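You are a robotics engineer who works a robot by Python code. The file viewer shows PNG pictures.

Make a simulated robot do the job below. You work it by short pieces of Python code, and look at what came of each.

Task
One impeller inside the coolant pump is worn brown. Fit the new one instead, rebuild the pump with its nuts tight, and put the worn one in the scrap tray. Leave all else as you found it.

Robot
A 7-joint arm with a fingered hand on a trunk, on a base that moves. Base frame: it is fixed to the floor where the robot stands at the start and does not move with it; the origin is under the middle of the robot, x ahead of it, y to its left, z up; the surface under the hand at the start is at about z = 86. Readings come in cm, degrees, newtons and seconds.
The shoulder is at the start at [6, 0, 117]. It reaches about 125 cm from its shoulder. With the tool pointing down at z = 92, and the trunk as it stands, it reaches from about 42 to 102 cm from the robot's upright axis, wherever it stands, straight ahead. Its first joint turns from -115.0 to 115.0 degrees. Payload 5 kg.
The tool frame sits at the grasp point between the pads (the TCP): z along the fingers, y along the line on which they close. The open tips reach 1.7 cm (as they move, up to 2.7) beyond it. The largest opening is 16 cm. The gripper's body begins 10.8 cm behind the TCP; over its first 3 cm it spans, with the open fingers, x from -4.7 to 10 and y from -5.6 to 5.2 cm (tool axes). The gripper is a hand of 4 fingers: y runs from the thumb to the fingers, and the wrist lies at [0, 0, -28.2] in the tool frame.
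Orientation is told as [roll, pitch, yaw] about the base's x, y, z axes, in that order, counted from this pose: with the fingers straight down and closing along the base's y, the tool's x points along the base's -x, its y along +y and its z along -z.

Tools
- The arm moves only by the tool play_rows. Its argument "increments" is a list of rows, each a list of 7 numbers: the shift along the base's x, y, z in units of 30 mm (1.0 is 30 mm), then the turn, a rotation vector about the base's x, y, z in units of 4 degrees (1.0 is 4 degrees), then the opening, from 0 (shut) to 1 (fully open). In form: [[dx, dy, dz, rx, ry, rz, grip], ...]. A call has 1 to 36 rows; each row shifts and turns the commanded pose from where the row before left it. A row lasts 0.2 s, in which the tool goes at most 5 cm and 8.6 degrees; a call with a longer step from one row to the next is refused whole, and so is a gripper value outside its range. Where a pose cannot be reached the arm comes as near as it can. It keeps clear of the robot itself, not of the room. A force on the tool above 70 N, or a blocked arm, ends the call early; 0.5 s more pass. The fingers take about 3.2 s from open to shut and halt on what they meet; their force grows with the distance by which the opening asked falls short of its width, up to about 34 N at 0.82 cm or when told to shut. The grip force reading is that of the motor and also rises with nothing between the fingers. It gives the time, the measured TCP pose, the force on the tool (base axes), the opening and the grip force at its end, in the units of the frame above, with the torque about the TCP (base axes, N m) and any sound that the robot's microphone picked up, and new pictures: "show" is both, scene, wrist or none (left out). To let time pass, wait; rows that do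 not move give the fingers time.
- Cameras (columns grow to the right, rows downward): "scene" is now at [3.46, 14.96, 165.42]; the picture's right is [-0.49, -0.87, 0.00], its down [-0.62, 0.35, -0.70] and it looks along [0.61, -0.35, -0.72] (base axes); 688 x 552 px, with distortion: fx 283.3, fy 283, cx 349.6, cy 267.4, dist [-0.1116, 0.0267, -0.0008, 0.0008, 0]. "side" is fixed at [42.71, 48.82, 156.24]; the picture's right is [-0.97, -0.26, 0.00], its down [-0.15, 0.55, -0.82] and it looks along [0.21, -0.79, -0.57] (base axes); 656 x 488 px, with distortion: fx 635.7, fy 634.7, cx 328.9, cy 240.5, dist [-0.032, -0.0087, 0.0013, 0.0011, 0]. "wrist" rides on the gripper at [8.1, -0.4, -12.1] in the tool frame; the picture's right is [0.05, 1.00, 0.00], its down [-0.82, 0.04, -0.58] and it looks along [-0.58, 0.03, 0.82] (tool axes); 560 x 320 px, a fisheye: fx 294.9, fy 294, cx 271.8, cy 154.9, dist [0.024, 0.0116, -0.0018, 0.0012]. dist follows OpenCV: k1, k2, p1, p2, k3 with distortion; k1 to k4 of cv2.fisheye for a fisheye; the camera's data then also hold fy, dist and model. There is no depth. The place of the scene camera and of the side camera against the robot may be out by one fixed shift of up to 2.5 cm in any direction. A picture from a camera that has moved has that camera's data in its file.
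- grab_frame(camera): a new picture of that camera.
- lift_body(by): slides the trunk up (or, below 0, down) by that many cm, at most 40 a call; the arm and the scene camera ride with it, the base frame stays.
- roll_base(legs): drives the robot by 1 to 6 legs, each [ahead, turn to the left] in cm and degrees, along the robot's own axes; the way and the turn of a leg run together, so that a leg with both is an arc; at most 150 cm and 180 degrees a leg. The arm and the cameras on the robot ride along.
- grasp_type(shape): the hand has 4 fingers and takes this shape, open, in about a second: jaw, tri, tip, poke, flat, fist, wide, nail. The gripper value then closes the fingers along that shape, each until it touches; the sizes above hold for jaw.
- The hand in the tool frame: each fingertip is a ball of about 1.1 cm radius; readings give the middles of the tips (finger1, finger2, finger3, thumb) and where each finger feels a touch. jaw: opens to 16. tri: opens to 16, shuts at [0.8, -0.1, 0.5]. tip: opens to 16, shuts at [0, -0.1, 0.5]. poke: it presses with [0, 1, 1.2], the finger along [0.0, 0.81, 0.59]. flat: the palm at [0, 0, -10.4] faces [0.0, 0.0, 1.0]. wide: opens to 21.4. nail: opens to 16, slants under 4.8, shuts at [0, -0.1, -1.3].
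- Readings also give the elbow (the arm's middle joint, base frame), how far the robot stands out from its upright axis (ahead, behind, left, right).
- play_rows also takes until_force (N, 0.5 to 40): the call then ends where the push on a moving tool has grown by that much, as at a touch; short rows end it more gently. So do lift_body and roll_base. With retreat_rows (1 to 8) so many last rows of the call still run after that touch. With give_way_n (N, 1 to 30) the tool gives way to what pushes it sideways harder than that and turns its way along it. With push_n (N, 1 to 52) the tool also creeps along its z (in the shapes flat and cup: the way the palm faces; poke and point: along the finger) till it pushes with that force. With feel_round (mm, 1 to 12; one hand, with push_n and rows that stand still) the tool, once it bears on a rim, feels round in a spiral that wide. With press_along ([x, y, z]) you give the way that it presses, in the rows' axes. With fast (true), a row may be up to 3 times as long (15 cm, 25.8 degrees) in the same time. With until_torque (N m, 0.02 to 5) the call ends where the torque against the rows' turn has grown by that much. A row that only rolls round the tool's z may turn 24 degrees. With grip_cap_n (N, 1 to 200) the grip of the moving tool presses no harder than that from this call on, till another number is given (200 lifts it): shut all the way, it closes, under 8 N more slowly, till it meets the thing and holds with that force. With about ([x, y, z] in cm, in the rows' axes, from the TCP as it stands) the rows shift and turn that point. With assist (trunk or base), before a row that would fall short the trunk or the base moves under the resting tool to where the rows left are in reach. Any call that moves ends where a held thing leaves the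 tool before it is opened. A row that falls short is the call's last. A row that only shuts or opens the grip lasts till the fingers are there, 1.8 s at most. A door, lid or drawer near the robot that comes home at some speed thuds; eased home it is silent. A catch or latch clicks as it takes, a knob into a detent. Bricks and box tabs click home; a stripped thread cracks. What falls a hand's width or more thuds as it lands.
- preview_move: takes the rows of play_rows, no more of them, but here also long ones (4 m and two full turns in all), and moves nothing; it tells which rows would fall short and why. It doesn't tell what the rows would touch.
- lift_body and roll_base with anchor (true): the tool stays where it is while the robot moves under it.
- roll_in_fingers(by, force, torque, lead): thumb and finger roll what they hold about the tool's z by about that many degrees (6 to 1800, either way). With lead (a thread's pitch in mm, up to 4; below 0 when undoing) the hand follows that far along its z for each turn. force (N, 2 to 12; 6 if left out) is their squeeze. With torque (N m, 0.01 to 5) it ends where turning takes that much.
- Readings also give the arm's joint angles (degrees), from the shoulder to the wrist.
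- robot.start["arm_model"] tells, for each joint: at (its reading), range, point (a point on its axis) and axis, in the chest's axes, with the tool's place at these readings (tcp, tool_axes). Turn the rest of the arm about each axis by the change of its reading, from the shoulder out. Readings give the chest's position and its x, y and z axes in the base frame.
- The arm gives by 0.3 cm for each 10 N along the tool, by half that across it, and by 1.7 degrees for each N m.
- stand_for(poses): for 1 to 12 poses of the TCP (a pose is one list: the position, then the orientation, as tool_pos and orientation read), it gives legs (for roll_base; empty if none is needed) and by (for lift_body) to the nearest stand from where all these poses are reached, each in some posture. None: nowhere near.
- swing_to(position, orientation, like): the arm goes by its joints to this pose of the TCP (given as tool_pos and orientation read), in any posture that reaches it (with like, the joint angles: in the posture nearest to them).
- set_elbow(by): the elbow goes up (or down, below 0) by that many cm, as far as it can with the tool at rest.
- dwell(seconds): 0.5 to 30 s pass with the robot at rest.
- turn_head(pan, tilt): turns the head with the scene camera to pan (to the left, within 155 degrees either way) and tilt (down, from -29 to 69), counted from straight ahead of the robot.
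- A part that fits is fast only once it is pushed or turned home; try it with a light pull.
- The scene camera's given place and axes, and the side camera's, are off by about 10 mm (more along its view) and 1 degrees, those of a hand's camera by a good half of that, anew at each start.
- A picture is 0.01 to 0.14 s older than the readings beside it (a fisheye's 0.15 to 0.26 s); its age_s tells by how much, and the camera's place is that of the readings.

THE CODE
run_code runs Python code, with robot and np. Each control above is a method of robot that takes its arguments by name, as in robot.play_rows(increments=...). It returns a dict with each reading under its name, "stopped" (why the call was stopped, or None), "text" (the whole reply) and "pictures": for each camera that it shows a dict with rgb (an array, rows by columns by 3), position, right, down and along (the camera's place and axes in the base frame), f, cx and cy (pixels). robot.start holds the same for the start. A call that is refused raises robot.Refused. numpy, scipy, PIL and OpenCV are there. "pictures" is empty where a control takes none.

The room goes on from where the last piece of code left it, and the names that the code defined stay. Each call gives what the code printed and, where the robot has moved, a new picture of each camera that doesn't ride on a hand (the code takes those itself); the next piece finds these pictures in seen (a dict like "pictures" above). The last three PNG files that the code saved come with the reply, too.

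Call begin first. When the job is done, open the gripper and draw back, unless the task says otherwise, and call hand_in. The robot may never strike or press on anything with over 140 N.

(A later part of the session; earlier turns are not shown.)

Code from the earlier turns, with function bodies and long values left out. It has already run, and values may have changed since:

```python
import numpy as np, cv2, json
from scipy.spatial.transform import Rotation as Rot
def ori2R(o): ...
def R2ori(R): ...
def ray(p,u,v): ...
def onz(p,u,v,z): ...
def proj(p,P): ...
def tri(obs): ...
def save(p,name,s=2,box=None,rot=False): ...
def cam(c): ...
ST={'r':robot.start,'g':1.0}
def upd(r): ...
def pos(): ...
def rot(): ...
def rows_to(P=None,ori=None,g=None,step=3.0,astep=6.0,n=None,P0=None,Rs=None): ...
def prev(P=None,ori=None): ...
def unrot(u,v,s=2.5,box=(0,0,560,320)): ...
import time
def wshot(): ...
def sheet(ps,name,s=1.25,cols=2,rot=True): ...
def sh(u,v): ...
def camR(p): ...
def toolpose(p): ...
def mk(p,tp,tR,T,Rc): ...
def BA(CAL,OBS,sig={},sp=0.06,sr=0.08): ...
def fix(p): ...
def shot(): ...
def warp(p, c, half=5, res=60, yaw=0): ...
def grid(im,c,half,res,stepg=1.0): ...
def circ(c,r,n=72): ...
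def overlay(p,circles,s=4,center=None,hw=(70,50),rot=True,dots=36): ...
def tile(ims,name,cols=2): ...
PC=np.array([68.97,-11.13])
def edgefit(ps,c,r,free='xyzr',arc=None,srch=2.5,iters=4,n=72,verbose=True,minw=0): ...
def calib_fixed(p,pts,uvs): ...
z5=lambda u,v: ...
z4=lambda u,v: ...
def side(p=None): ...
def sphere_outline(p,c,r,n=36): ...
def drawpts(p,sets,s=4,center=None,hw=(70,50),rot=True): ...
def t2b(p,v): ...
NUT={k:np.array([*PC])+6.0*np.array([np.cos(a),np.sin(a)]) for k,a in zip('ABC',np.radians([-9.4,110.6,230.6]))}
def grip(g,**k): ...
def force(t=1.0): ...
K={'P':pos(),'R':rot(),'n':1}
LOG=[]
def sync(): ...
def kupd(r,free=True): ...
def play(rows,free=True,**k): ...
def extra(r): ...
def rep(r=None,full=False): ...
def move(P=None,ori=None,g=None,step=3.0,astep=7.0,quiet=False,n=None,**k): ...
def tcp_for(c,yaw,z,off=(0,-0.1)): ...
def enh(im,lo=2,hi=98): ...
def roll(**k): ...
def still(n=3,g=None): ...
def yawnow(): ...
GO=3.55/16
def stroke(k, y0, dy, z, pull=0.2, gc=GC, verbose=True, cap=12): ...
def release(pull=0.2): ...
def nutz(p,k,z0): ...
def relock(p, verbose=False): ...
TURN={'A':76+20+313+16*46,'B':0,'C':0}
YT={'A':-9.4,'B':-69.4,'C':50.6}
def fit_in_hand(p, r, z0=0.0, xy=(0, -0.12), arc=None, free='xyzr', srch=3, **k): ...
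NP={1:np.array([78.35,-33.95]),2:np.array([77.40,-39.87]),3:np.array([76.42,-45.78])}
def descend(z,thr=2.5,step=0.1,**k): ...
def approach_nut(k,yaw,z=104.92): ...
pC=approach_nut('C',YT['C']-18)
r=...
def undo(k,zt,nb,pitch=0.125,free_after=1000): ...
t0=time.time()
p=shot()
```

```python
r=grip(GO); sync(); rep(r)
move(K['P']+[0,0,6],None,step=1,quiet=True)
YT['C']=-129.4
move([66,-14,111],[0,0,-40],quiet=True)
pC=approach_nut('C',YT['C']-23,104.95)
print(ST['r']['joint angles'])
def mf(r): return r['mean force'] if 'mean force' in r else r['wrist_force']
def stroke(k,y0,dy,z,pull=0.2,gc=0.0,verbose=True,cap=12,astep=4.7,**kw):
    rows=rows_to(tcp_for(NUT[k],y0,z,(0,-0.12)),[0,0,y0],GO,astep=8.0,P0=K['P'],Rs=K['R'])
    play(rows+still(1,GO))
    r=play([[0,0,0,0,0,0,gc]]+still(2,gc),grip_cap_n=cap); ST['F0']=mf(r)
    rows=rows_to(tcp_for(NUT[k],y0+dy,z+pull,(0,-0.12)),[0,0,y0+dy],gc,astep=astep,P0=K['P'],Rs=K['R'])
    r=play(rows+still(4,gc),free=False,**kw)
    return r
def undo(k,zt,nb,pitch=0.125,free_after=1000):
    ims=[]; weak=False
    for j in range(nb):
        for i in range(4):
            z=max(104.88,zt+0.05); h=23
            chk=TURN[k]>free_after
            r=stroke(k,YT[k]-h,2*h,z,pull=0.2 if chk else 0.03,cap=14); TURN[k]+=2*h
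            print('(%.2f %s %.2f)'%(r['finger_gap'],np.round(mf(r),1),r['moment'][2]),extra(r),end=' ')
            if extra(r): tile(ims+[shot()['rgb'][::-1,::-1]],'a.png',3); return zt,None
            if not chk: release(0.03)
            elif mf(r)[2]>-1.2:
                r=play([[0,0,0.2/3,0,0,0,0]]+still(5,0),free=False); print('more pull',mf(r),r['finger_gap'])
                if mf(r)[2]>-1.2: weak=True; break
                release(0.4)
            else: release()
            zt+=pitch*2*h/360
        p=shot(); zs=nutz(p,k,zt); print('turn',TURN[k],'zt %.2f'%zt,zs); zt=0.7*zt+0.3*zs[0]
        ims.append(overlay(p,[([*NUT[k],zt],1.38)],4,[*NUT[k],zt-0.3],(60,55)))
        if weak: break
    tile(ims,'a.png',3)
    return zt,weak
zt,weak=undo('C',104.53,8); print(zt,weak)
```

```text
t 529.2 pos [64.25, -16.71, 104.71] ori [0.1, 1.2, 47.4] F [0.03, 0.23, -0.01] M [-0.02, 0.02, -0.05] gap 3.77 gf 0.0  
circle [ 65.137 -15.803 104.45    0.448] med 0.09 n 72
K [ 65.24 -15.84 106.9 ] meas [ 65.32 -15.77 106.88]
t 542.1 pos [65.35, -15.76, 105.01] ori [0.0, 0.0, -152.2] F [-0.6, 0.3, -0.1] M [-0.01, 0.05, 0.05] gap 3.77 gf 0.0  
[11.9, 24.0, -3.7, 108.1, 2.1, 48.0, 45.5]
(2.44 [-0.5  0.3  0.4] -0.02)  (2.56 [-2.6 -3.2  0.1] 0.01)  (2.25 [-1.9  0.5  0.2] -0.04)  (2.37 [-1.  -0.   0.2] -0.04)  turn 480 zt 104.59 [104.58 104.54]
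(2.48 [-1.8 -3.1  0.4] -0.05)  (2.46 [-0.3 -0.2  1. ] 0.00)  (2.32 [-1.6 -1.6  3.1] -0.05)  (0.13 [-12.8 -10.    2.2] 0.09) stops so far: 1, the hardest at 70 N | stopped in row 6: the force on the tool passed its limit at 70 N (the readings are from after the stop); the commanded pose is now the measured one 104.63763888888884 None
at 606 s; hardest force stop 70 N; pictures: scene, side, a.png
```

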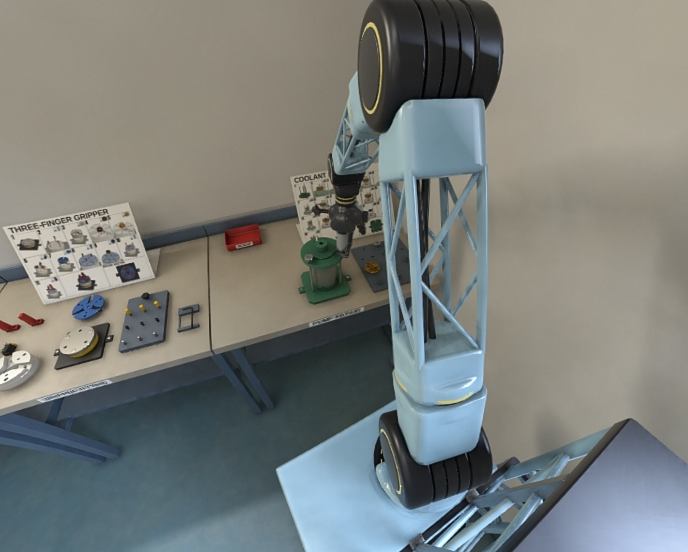

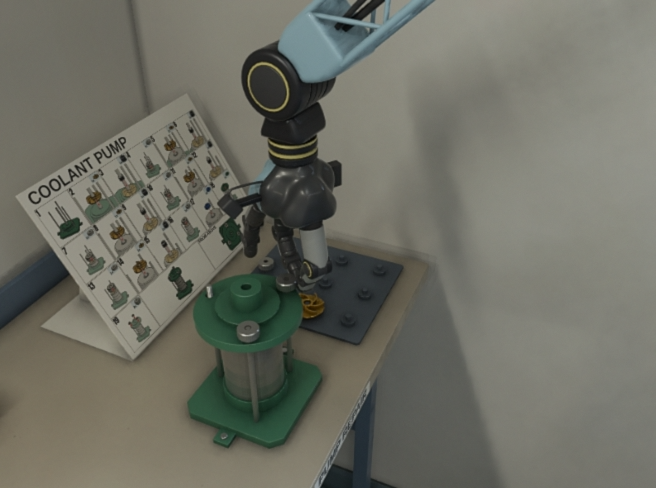

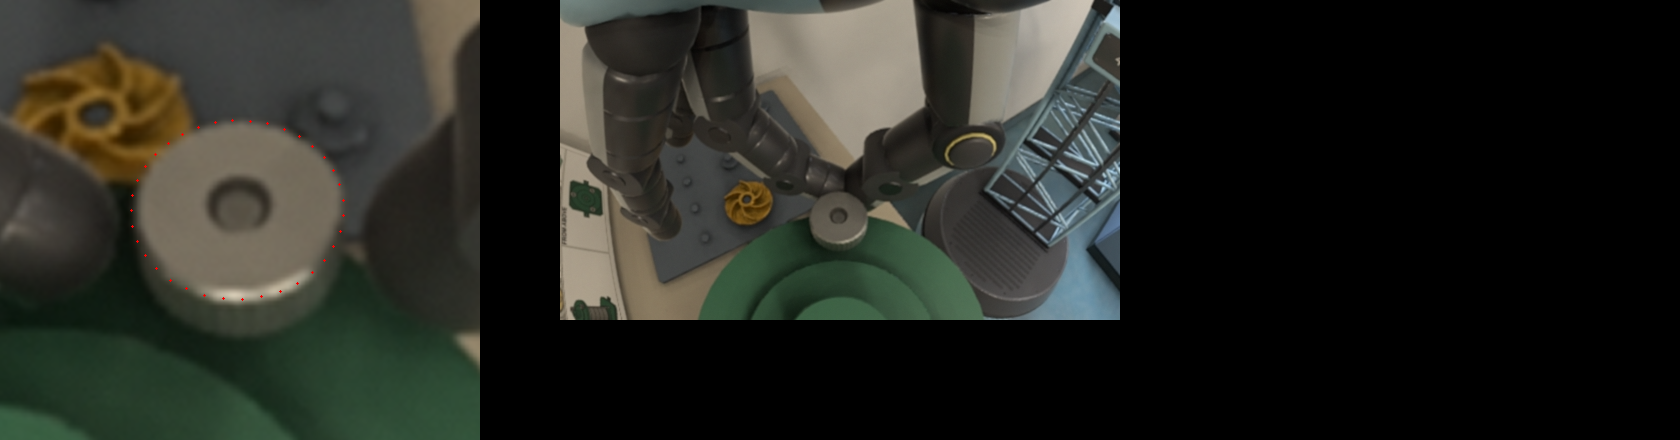

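```python
rep(None,True); print(np.round(np.array(LOG[-10:]),2).tolist())
sync()
move(K['P']+[-0.4,-0.5,0.1],None,step=0.3); print(force())
r=grip(GO); rep(r)
move(K['P']+[0,0,4],None,step=1)
p=shot()
tile([overlay(p,[([*NUT['C'],104.6],1.38),([*PC,103.35],4.28)],4,[*NUT['C'],104.4],(140,80))],'a.png',1)
```

```text
clock: 606.2
tool_pos: [63.91, -17.49, 104.56]
orientation: [-0.8, -0.8, -134.4]
wrist_force: [-12.1, -8.3, 2.6]
mean force: [-12.1, -8.8, 1.97]
moment: [-0.01, 0.01, 0.03]
finger_gap: 0.12
grip_force: 14.7
shape: tip
fingertips: [[2.99, 9.56, 0.51], [0.01, 0.17, 0.34], [-2.96, 10.81, -0.07], [-0.05, -1.33, 0.26]]
touch: [-, -, -, [0.58, -0.61, 0.42]]
joint angles: [15.7, 24.1, -0.8, 108.8, 0.1, 48.2, 27.8]
elbow: [28.97, -6.83, 160.68]
trunk travel left (down, up): [-52.5, 46.5]
robot x, y, heading: [-0.07, 0.14, -0.2]
stands out: [74.4, 31.0, 35.0, 35.0]
chest position: [-0.1, -0.04, 116.89]
chest axes: [[1.0, -0.004, 0.0007], [0.004, 1.0, 0.0006], [-0.0007, -0.0006, 1.0]]
head pan, tilt: [-29.6, 45.7]
stops so far: 1, the hardest at 70 N
[[575.4, -0.03, -0.02, -0.01, -0.05, 0.09, -0.4], [579.5, -0.04, -0.06, -0.06, 0.15, 0.16, 0.0], [581.2, -0.03, 0.09, -0.29, 0.22, 0.04, -0.1], [582.8, 0.12, 0.13, -0.1, -0.13, 0.04, -0.3], [586.8, 0.07, 0.08, -0.13, 0.0, -0.0, -0.2], [588.4, 0.01, 0.23, -0.15, 0.0, -0.0, -0.2], [590.0, -0.06, 0.05, -0.12, 0.05, -0.09, -0.5], [594.2, -0.03, 0.06, -0.19, -0.1, 0.03, -0.1], [595.9, 0.02, 0.26, -0.06, 0.04, -0.22, -0.0], [597.8, -1.81, -0.79, -0.13, -0.59, 2.3, 2.69]]
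t 607.2 pos [63.74, -17.54, 104.42] ori [-0.8, -0.6, -134.4] F [-2.4, -0.8, 1.1] M [0.0, 0.02, 0.01] gap 0.08 gf 13.8  stops so far: 1, the hardest at 70 N
[-2.86 -0.76  1.28]
t 609.7 pos [63.91, -17.57, 104.42] ori [-0.7, -0.5, -134.5] F [0.1, -0.08, -0.47] M [0.04, -0.01, 0.01] gap 3.44 gf 0.0  stops so far: 1, the hardest at 70 N
t 611.0 pos [63.95, -17.57, 108.5] ori [-0.7, -0.5, -134.5] F [0.5, 0.7, 0.2] M [0.0, 0.03, 0.0] gap 3.44 gf 0.0  stops so far: 1, the hardest at 70 N
at 612 s; pictures: scene, side, a.png
```

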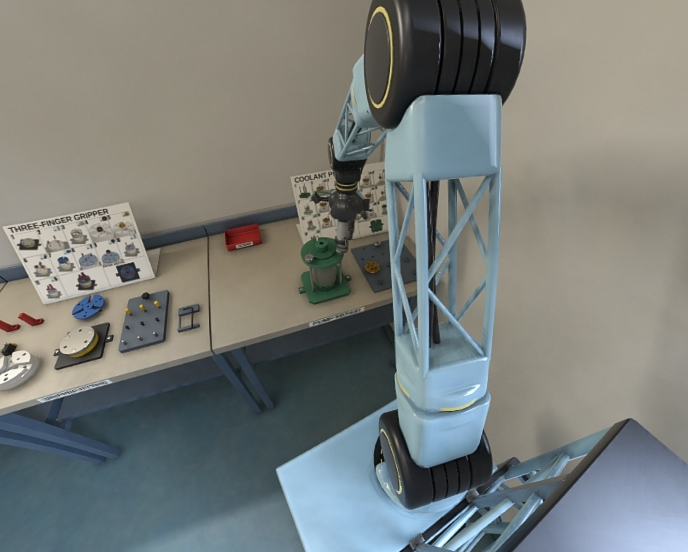

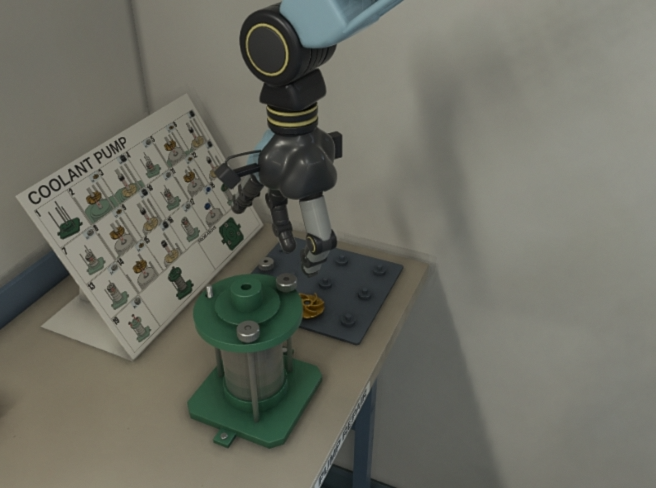

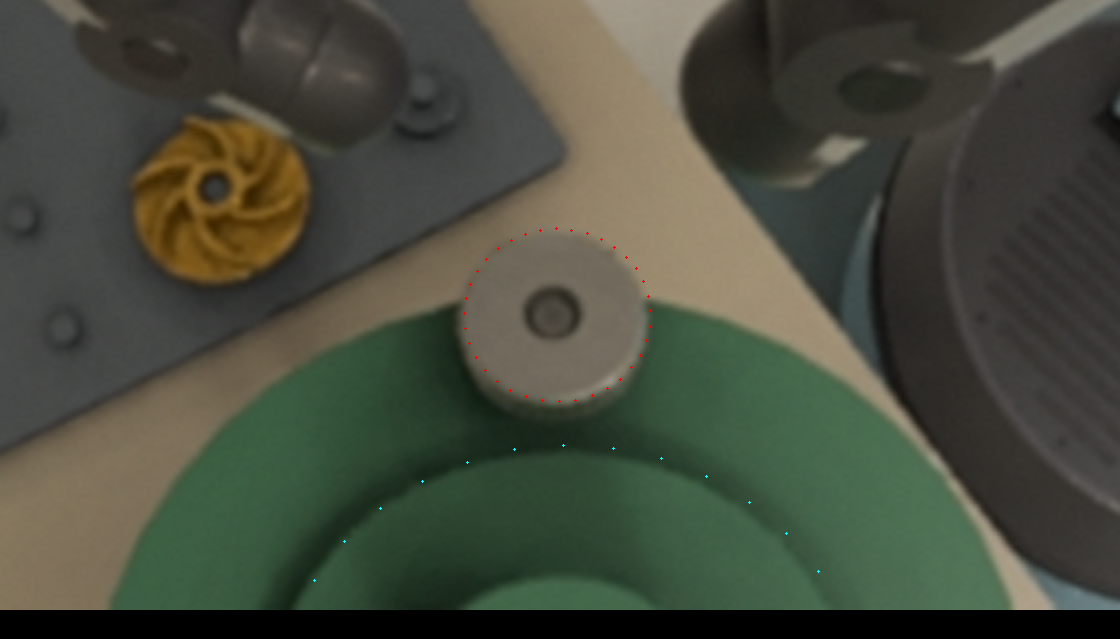

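```python
def extra(r):
    ls=r['text'].split('\n'); i=[j for j,l in enumerate(ls) if l.startswith('head pan')]
    ls=ls[i[0]+1:] if i else ls
    return ' | '.join(l for l in ls if not l.startswith('stops so far'))
move([*PC,112],[0,0,-129.4],quiet=True)
def pumpcheck(p):
    a=edgefit([p],[*PC,106.07],0.68,free='xy',verbose=False); b=edgefit([p],[*PC,103.349],4.279,free='xy',verbose=False); return (a[:2]-PC).round(2),(b[:2]-PC).round(2)
for P,y in [([68,-12,111],-129.4),([69,-12,111],-70),([70,-11,111],-9.4),([70,-10,111],40)]:
    move(P,[0,0,y],quiet=True); p=shot(); print(pumpcheck(p),(p['tp2']-K['P']).round(2))
move([66,8,100],[0,0,80],quiet=True) if False else None
move([66,10,112],[0,0,-60],quiet=True)
move([66,10,100],[0,0,-99],quiet=True)
ims=[]
for shp in ['tip','nail']:
    r=upd(robot.grasp_type(shape=shp))
    for g in (2.75/16,1.0/16):
        r=grip(g); p=shot(); s=side(); print(shp,r['finger_gap'],r['fingertips'])
        ims+= [overlay(p,[],3,t2b(p,[0,0,0]),(110,60)),drawpts(s,[np.array([t2b(p,[0,y,z]) for y in np.arange(-4,4.1,1) for z in (0,1,2)])],6,t2b(p,[0,0,-1]),(55,30),rot=False)]
tile(ims,'a.png',2)
```

```text
(array([0.05, 0.04]), array([0.04, 0.03])) [ 0.13  0.1  -0.07]
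(array([0.12, 0.01]), array([0.13, 0.02])) [0.21 0.12 0.02]
(array([0.12, 0.05]), array([0.14, 0.04])) [ 0.14  0.15 -0.06]
(array([0.08, 0.07]), array([0.09, 0.07])) [ 0.15  0.08 -0.02]
tip 2.8 [[3.0, 12.48, -1.46], [-0.04, 2.38, 0.62], [-3.02, 12.47, -1.47], [-0.08, -2.65, 0.42]]
tip 0.91 [[3.05, 12.48, -1.44], [-0.03, 1.61, 0.57], [-2.99, 12.35, -1.3], [-0.04, -1.71, 0.37]]
nail 2.91 [[3.05, 12.48, -1.44], [-0.06, 2.35, -1.27], [-2.93, 12.48, -1.53], [-0.03, -2.82, -1.43]]
nail 0.96 [[3.01, 12.45, -1.51], [0.03, 1.51, -1.18], [-3.01, 12.54, -1.53], [0.02, -1.85, -1.44]]
at 647 s; pictures: scene, side, a.png
```

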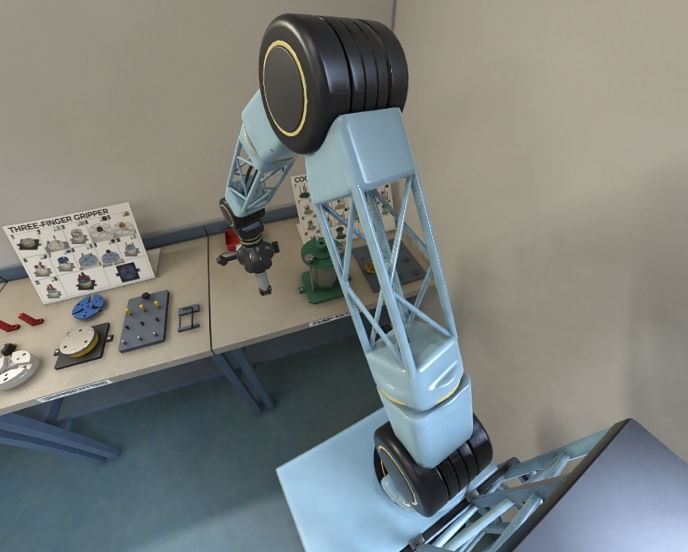

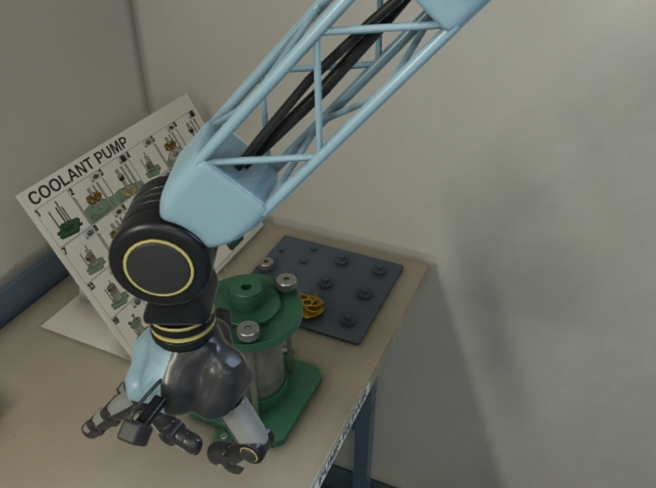

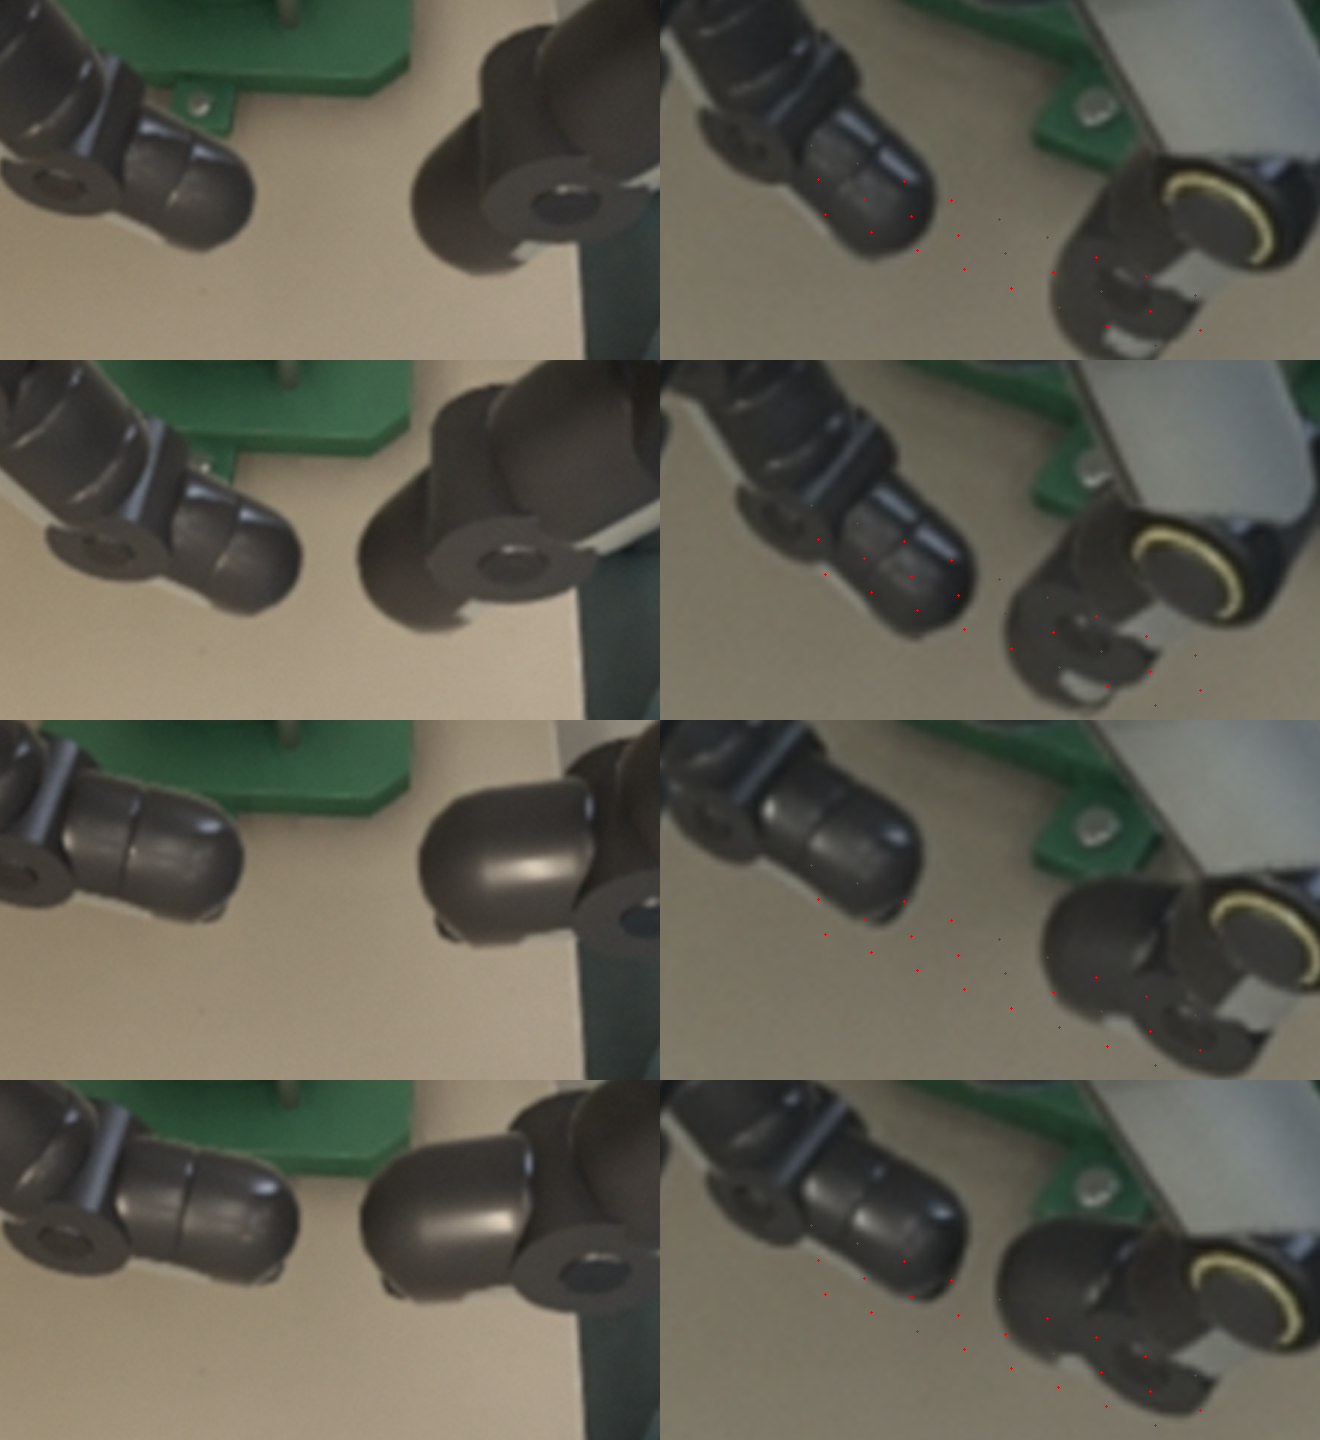

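```python
dW=np.array([0.10,0.04]); PC=PC+dW
for k in NUT: NUT[k]=NUT[k]+dW
def kupd(r,free=True):
    e=pos()-K['P']; er=Rot.from_matrix(rot()@K['R'].T).as_rotvec(degrees=True)
    LOG.append((r['clock'],*e,*er)); ST['e']=e
    if np.linalg.norm(e)>0.7 or np.linalg.norm(er)>2:
        sync(); raise RuntimeError('pose off by %s %s'%(e.round(2),er.round(1)))
    if r['stopped']: sync(); return
    if free:
        K['n']+=1; a=max(1/K['n'],0.4)
        K['P']=K['P']+a*e; K['R']=Rot.from_rotvec(a*er,degrees=True).as_matrix()@K['R']
def shot(free=True):
    p=fix(wshot())
    if free and np.linalg.norm(p['tp2']-K['P'])<0.5: K['P']=K['P']+0.4*(p['tp2']-K['P'])
    return p
SG={'A':1,'C':1,'B':-1}
def stroke(k,y0,dy,z,pull=0.2,cap=14,astep=5.0,**kw):
    rows=rows_to(tcp_for(NUT[k],y0,z,(0,-0.12)),[0,0,y0],GO,astep=7.0,P0=K['P'],Rs=K['R'])
    r=play(rows+still(1,GO),until_force=8)
    if extra(r): return r
    if abs(K['P'][2]-z)>0.06 or np.linalg.norm(K['P'][:2]-tcp_for(NUT[k],y0,z,(0,-0.12))[:2])>0.08:
        r=move(tcp_for(NUT[k],y0,z,(0,-0.12)),[0,0,y0],quiet=True)
    r=play([[0,0,0,0,0,0,0]]+still(2,0),grip_cap_n=cap); ST['F0']=mf(r); ST['z0']=r['tool_pos'][2]
    rows=rows_to(tcp_for(NUT[k],y0+dy,z+pull,(0,-0.12)),[0,0,y0+dy],0,astep=astep,P0=K['P'],Rs=K['R'])
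    return play(rows+still(4,0),free=False,until_force=14,**kw)
def span(k,z):
    lo,hi=(-20,5) if z<105.07 else (-20,20)
    a,b=sorted([YT[k]+SG[k]*lo,YT[k]+SG[k]*hi]); return a,b
def undo(k,zt,nb,pitch=0.125,free_after=1100):
    ims=[]; weak=False
    for j in range(nb):
        for i in range(4):
            z=104.98 if zt<104.6 else max(105.08,zt+0.15)
            a,b=span(k,z); chk=TURN[k]>free_after
            r=stroke(k,a,b-a,z,pull=0.2 if chk else 0.02); TURN[k]+=b-a
            print('(%.2f z%.2f %s %.2f)'%(r['finger_gap'],ST['z0']-z,np.round(mf(r),1),r['moment'][2]),extra(r),end=' ')
            if extra(r): tile(ims+[shot()['rgb'][::-1,::-1]],'a.png',3); return zt,None
            if not chk: release(0.0)
            elif mf(r)[2]>-1.2:
                r=play([[0,0,0.2/3,0,0,0,0]]+still(5,0),free=False); print('more pull',mf(r),r['finger_gap'])
                if mf(r)[2]>-1.2: weak=True; break
                release(0.3)
            else: release(0.1)
            zt+=pitch*(b-a)/360
        p=shot(not weak); zs=nutz(p,k,zt); print('turn',TURN[k],'zt %.2f'%zt,zs); zt=0.7*zt+0.3*zs[0]
        ims.append(overlay(p,[([*NUT[k],zt],1.38)],4,[*NUT[k],zt-0.3],(60,55)))
        if weak: break
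    tile(ims,'a.png',3)
    return zt,weak
move([66,8,113],[0,0,-110],quiet=True)
upd(robot.grasp_type(shape='tip')); grip(GO)
pC=approach_nut('C',YT['C']-20,105.15)
TURN['C']=620
zt,weak=undo('C',104.65,7); print(zt,weak)
```

```text
circle [ 65.153 -15.791 104.45    0.448] med 0.3 n 72
K [ 65.36 -15.79 106.87] meas [ 65.42 -15.77 106.83]
t 659.5 pos [65.44, -15.88, 105.13] ori [-0.1, 0.0, -149.2] F [0.0, -0.4, 0.5] M [0.01, 0.0, -0.03] gap 3.52 gf 0.0  
(2.35 z0.02 [-0.4  1.5 -0.2] -0.06)  (2.38 z-0.01 [-1.4  0.6 -0.1] -0.02)  (2.31 z-0.08 [-2.6 -2.6 -0.1] -0.01)  (2.34 z-0.16 [-2.   2.9 -0.3] -0.04)  turn 780.0 zt 104.71 [104.54 104.54]
(2.37 z-0.15 [-2.9  1.4 -0.3] -0.03)  (2.32 z0.00 [-2.1 -1.7 -0. ] -0.05)  (2.37 z-0.05 [-3.4  1.8  0.4] -0.01)  (2.46 z-0.02 [0.8 3.8 0.3] -0.01)  turn 940.0 zt 104.71 [104.88 104.91]
(2.31 z0.06 [-1.3  0.5 -0.1] -0.01)  (2.29 z0.04 [-0.6  0.4  0.6] -0.05)  (2.37 z0.00 [-3.4  0.8  0.3] -0.04)  (2.35 z0.06 [-2.7  1.8  0.1] 0.00)  turn 1100.0 zt 104.82 [104.81 104.76]
(2.27 z0.10 [-1.2  4.7  0.4] -0.02)  (2.29 z0.02 [-0.9  0.3 -2.6] 0.00)  (2.25 z0.03 [-1.   4.5 -2.5] 0.01)  (2.36 z-0.02 [-1.   1.4 -2.4] -0.02)  turn 1260.0 zt 104.87 [104.89 104.95]
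(2.22 z-0.01 [-1.2  1.7 -0.9] 0.02)  more pull [-1.13, 1.66, -3.83] 2.22
(2.42 z-0.05 [-1.2  1.  -1.2] -0.03)  more pull [-1.39, 0.49, -5.34] 2.34
(2.39 z-0.03 [-2.9  1.  -4.4] -0.06)  (2.17 z-0.09 [-1.   0.5 -3.8] -0.03)  turn 1420.0 zt 104.93 [105.14 105.1 ]
(2.19 z0.03 [-2.8 -1.9 -3. ] -0.02)  (2.25 z0.01 [-1.1  0.2 -0.2] 0.03)  more pull [-0.55, 0.38, -0.61] 2.25
turn 1500.0 zt 105.01 [105.22 105.32]
105.07187675666664 True
at 841 s; pictures: scene, side, a.png
```

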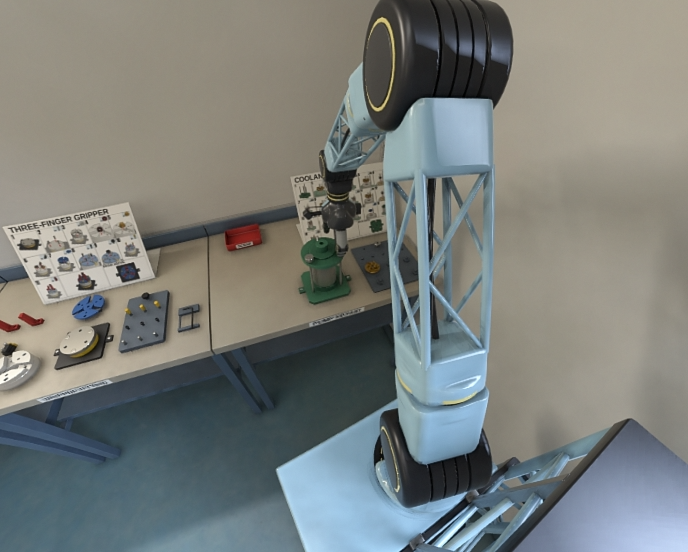

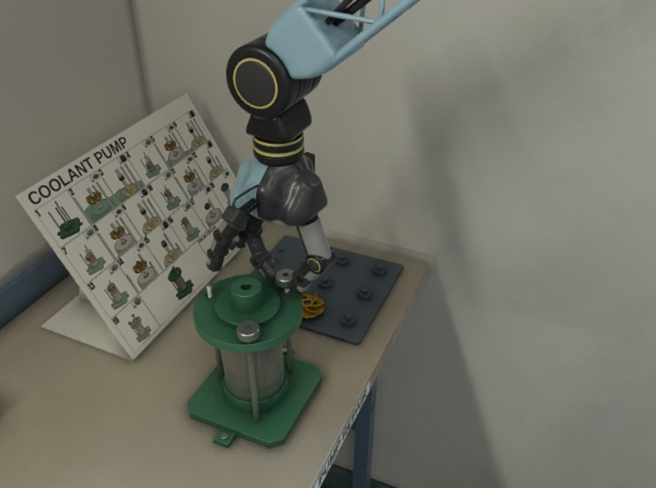

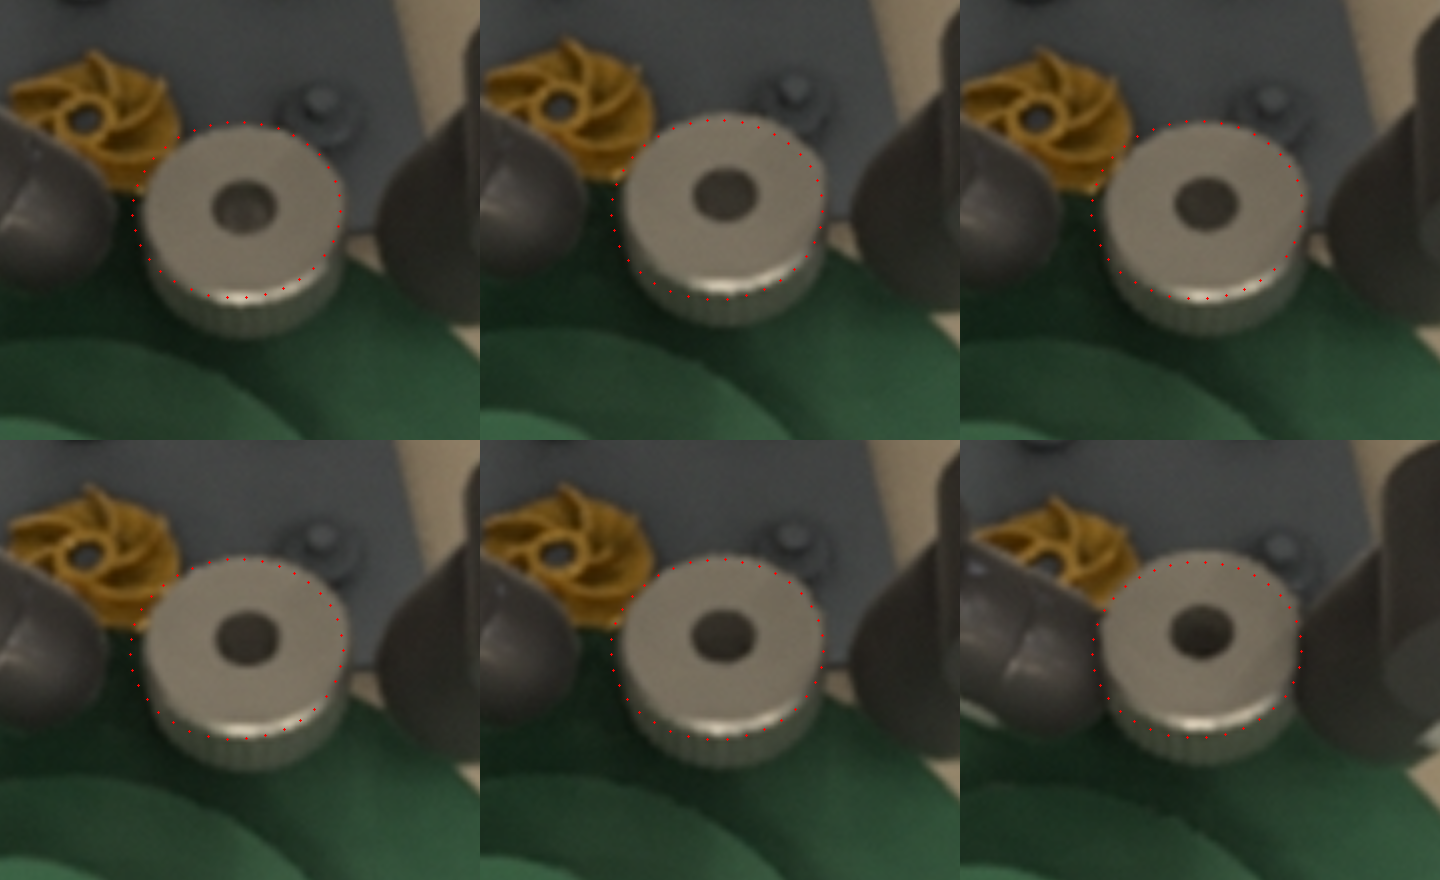

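```python
PC=PC-dW
for k in NUT: NUT[k]=NUT[k]-dW
def lift_nut():
    r=move(K['P']+[0,0,2.0],None,step=0.2,until_force=4); print(force())
    if extra(r): return None
    r=move(K['P']+[0,0,4],None,step=1,quiet=True)
    p=shot(); a=fit_in_hand(p,0.448,0.15,free='xy'); b=fit_in_hand(p,1.375,0.15,a[:2],free='xy',arc=[(120,240)]); print(a.round(2),b.round(2))
    return p,a
p,a=lift_nut()
move([68,-20,113],[0,0,-60],quiet=True)
move([76,-33,110],[0,0,-9.4],quiet=True)
move([80.5,-34.5,93.5],[0,0,-9.4],quiet=True); m2=shot()
x=edgefit([m2],[*NP[1],87.05],0.33,free='xy',srch=2); x2=edgefit([m2],[*NP[2],88.2],0.448,free='xy',srch=2)
a=fit_in_hand(m2,0.448,0.15,free='xy'); print(a)
tile([overlay(p,[],5,t2b(p,[0,0,0.5]),(80,70)),overlay(m2,[([*NP[1],87.05],0.33),([*NP[2],88.2],0.448)],5,[*NP[1],88],(80,70))],'a.png',2)
```

```text
t 843.0 pos [65.35, -15.68, 107.4] ori [0.2, -0.3, -109.2] F [-0.2, 0.2, -0.3] M [0.02, -0.02, 0.02] gap 2.22 gf 14.1 ('touch', [None, [-0.23, 1.49, 0.6], None, [-0.08, -1.35, 0.38]]) 
[ 0.1   0.34 -0.31]
[-0.23 -0.02  0.15  0.45] [-0.17 -0.08  0.15  1.38]
circle [ 78.451 -33.914  87.05    0.33 ] med 0.68 n 72
circle [ 77.429 -39.853  88.2     0.448] med 0.7 n 72
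[-0.23184048 -0.07875206  0.15        0.448     ]
at 853 s; pictures: scene, side, a.png
```

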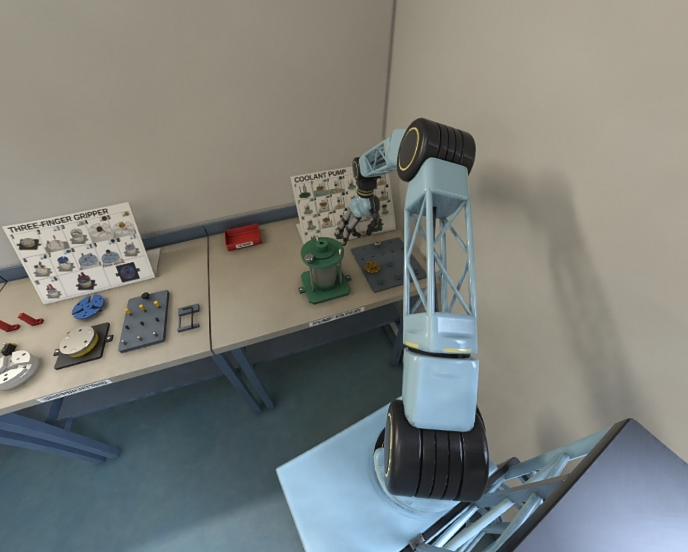

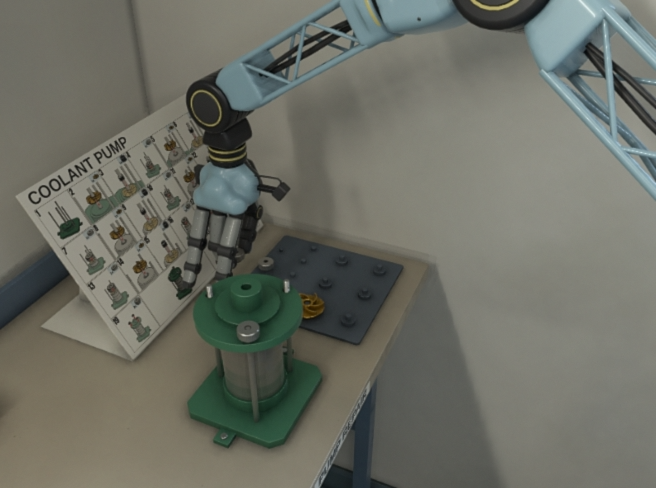

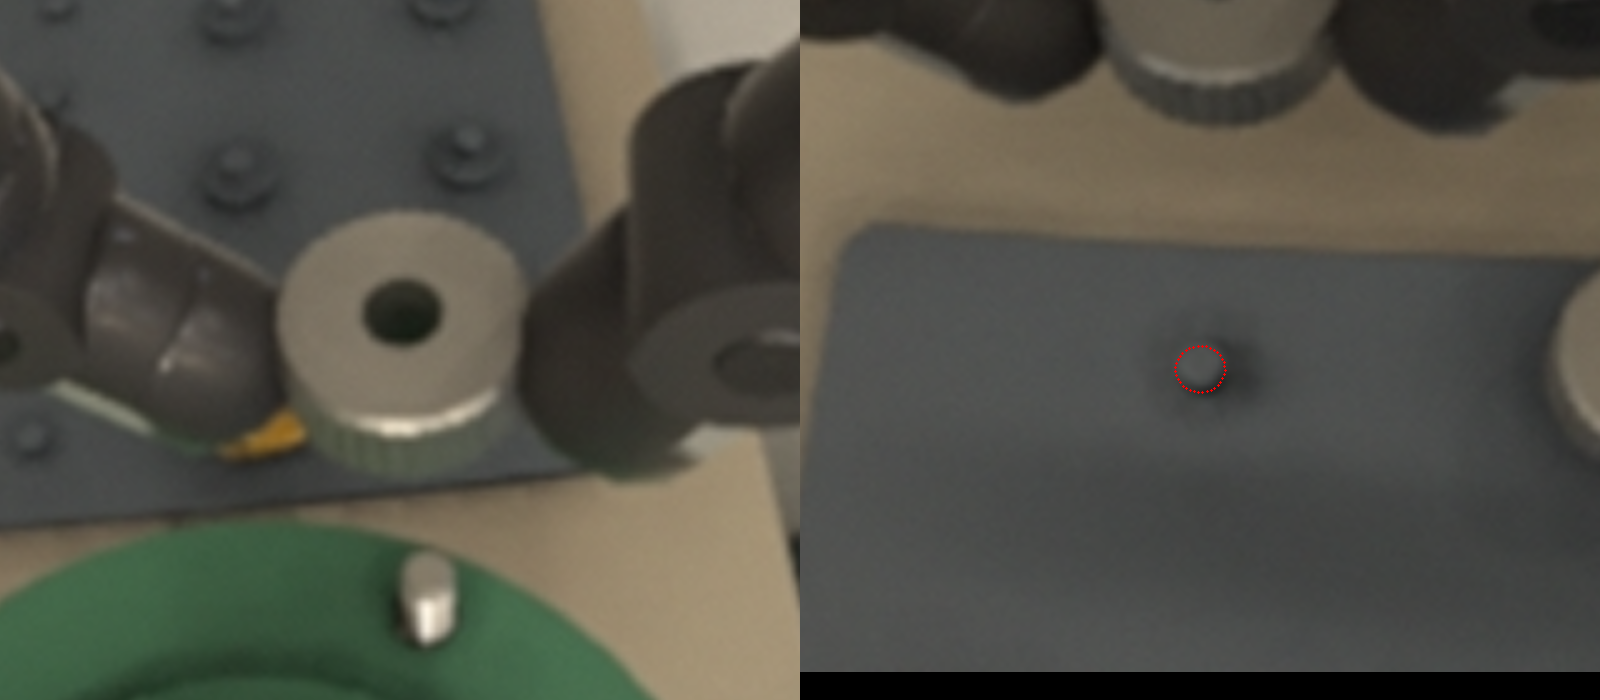

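```python
NP[1]=np.array([78.38,-33.94])
def place_small(c,yaw,off,zs,zend,go,chk=None):
    move(tcp_for(c,yaw,zs+3,off),[0,0,yaw],quiet=True)
    move(tcp_for(c,yaw,zs+0.7,off),[0,0,yaw],quiet=True)
    move(tcp_for(c,yaw,zs,off),[0,0,yaw],quiet=True)
    return descend(zend)
r,F=place_small(NP[1],30,(-0.2,-0.07),89.4,88.0,GO)
if ST['r']['tool_pos'][2]<88.65:
    r=grip(GO); rep(r)
    move(K['P']+[0,0,3],None,step=0.8,quiet=True)
p=shot()
print(edgefit([p],[*NP[1],88.2],1.375,free='xy',arc=[(90,270)]))
tile([overlay(p,[([*NP[1],88.2],1.375)],5,[*NP[1],88],(120,70))],'a.png',1)
```

```text
t 858.5 pos [78.22, -34.05, 88.46] ori [0.0, 0.1, 30.1] F [-0.6, -0.5, 0.4] M [0.03, 0.0, 0.0] gap 2.22 gf 14.0 ('touch', [None, [-0.26, 1.4, 0.69], None, [-0.16, -1.43, 0.44]]) stopped in row 11: the force on the tool changed by as much as was asked; the commanded pose now lies on the row's line, as far along as the tool got
  at [78.22, -34.05, 88.46] F [-0.7   0.3   1.01] touch [None, [-0.15, 1.46, 0.71], None, [-0.22, -1.38, 0.43]]
t 862.3 pos [78.23, -34.06, 88.47] ori [-0.1, 0.1, 30.1] F [0.18, -0.09, 1.48] M [-0.02, -0.02, -0.01] gap 3.58 gf 0.0 ('touch', [None, None, None, [0.34, -3.45, 1.99]]) 
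circle [ 78.376 -34.146  88.2     1.375] med 0.3 n 72
[ 78.37552965 -34.14550436  88.2          1.375     ]
at 865 s; pictures: scene, side, a.png
```

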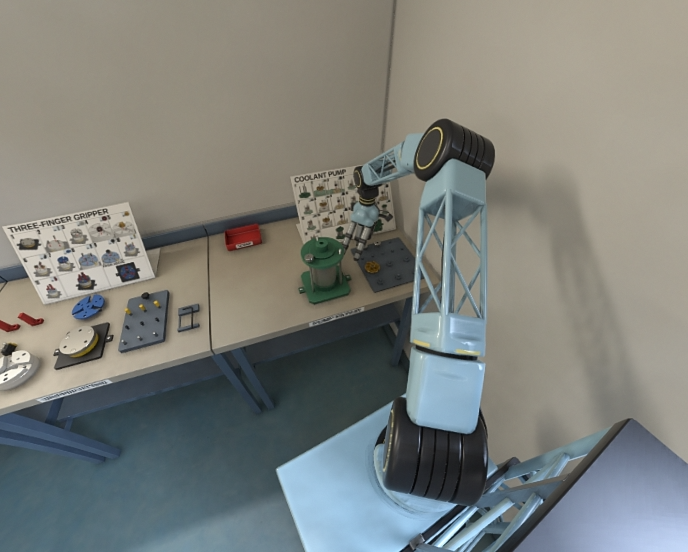

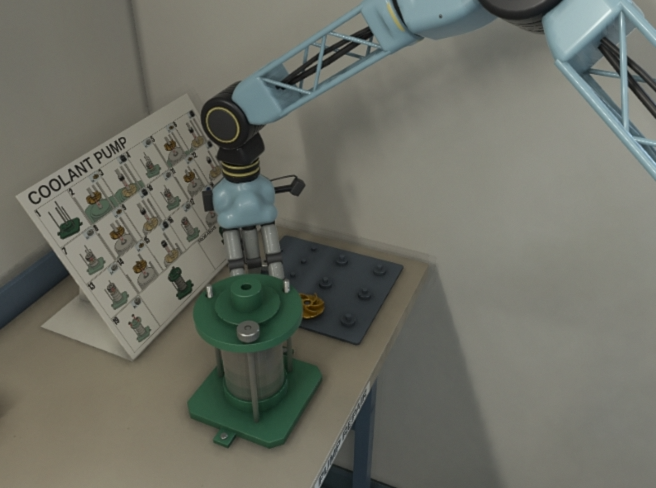

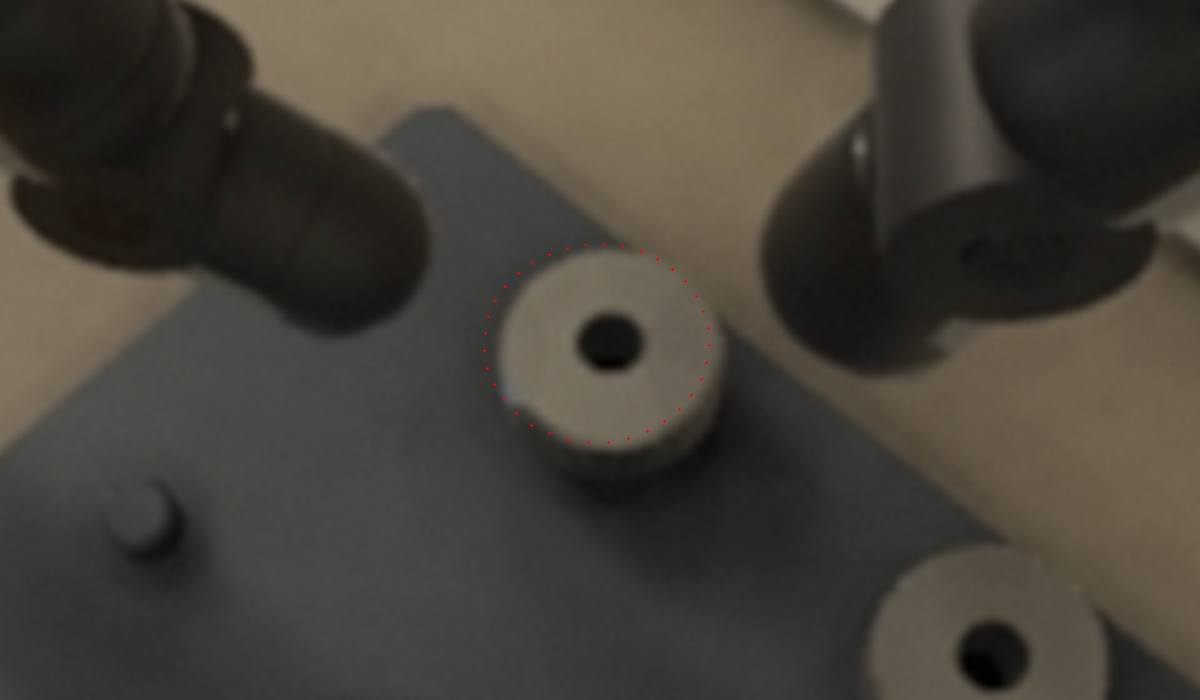

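```python
move(K['P']+[-1,0,21],None,quiet=True)
move([68,-10,113],[0,0,-50],quiet=True)
pB=approach_nut('B',YT['B']-5,105.05)
TURN['B']=0
zt,weak=undo('B',104.45,7); print(zt,weak)
```

```text
circle [ 66.805  -5.596 104.45    0.448] med 0.1 n 72
K [ 66.97  -5.49 106.99] meas [ 66.96  -5.47 107.04]
t 875.3 pos [66.91, -5.4, 105.1] ori [0.3, -0.2, -74.4] F [0.0, -0.4, -1.2] M [0.02, -0.03, -0.02] gap 3.48 gf 0.1  
(2.33 z-0.06 [-0.7 -0.2 -0.3] -0.06)  (2.23 z0.15 [-0.7  0.3 -0. ] -0.02)  (2.31 z0.02 [-1.  -1.1 -0.1] -0.04)  (2.50 z-0.10 [ 0.3 -0.4 -0.1] -0.03)  turn 100.0 zt 104.48 [104.61 104.57]
(2.35 z-0.01 [-1.  -0.   0.2] -0.02)  (2.22 z-0.02 [-1.9 -0.9  0.5] -0.02)  (2.32 z-0.10 [-3.4  1.   0.8] -0.04)  (2.34 z-0.08 [-1.  -0.1 -0.1] -0.06)  turn 200.0 zt 104.56 [104.42 104.4 ]
(2.29 z0.05 [-1.3 -0.3  0.2] -0.05)  (2.26 z-0.15 [-3.1  1.1  0.5] -0.04)  (2.34 z0.04 [-3.1  1.8  0.7] 0.00)  (2.25 z-0.15 [-0.9  0.6  0.3] 0.01)  turn 300.0 zt 104.55 [104.64 104.62]
(2.33 z-0.01 [-3.5  1.4  0.2] -0.04)  (2.39 z0.01 [-1.  -1.2  0.5] -0.03)  (2.42 z-0.02 [-1.4  0.2  0.1] -0.02)  (2.37 z-0.17 [-2.3 -1.8 -0.1] -0.03)  turn 415.0 zt 104.62 [104.63 104.61]
(2.39 z-0.04 [-0.8  0.4  0.2] 0.02)  (2.38 z0.05 [-1.1  0.2  0. ] -0.06)  (2.38 z0.04 [-2.2 -1.8  0.1] -0.04)  (2.29 z-0.05 [-2.9  0.7 -0.2] -0.03)  turn 575.0 zt 104.68 [104.74 104.72]
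(2.26 z-0.05 [-2.2 -2.2 -0.2] -0.05)  (2.38 z-0.03 [-1.   0.7  0.7] -0.03)  (2.33 z0.08 [-0.8  0.5 -0.2] -0.04)  (2.23 z-0.01 [-0.9  0.2 -0.3] -0.05)  turn 735.0 zt 104.75 [104.69 104.67]
(2.38 z-0.07 [-1.1  0.2  0.3] -0.02)  (2.40 z-0.06 [-0.4 -1.4 -0.3] -0.06)  (2.34 z-0.05 [-2.2 -0.1  0.1] 0.00)  (2.34 z-0.06 [-1.  -2.6 -0.1] -0.03)  turn 895.0 zt 104.79 [104.67 104.65]
104.75290653797218 False
at 1087 s; pictures: scene, side, a.png
```

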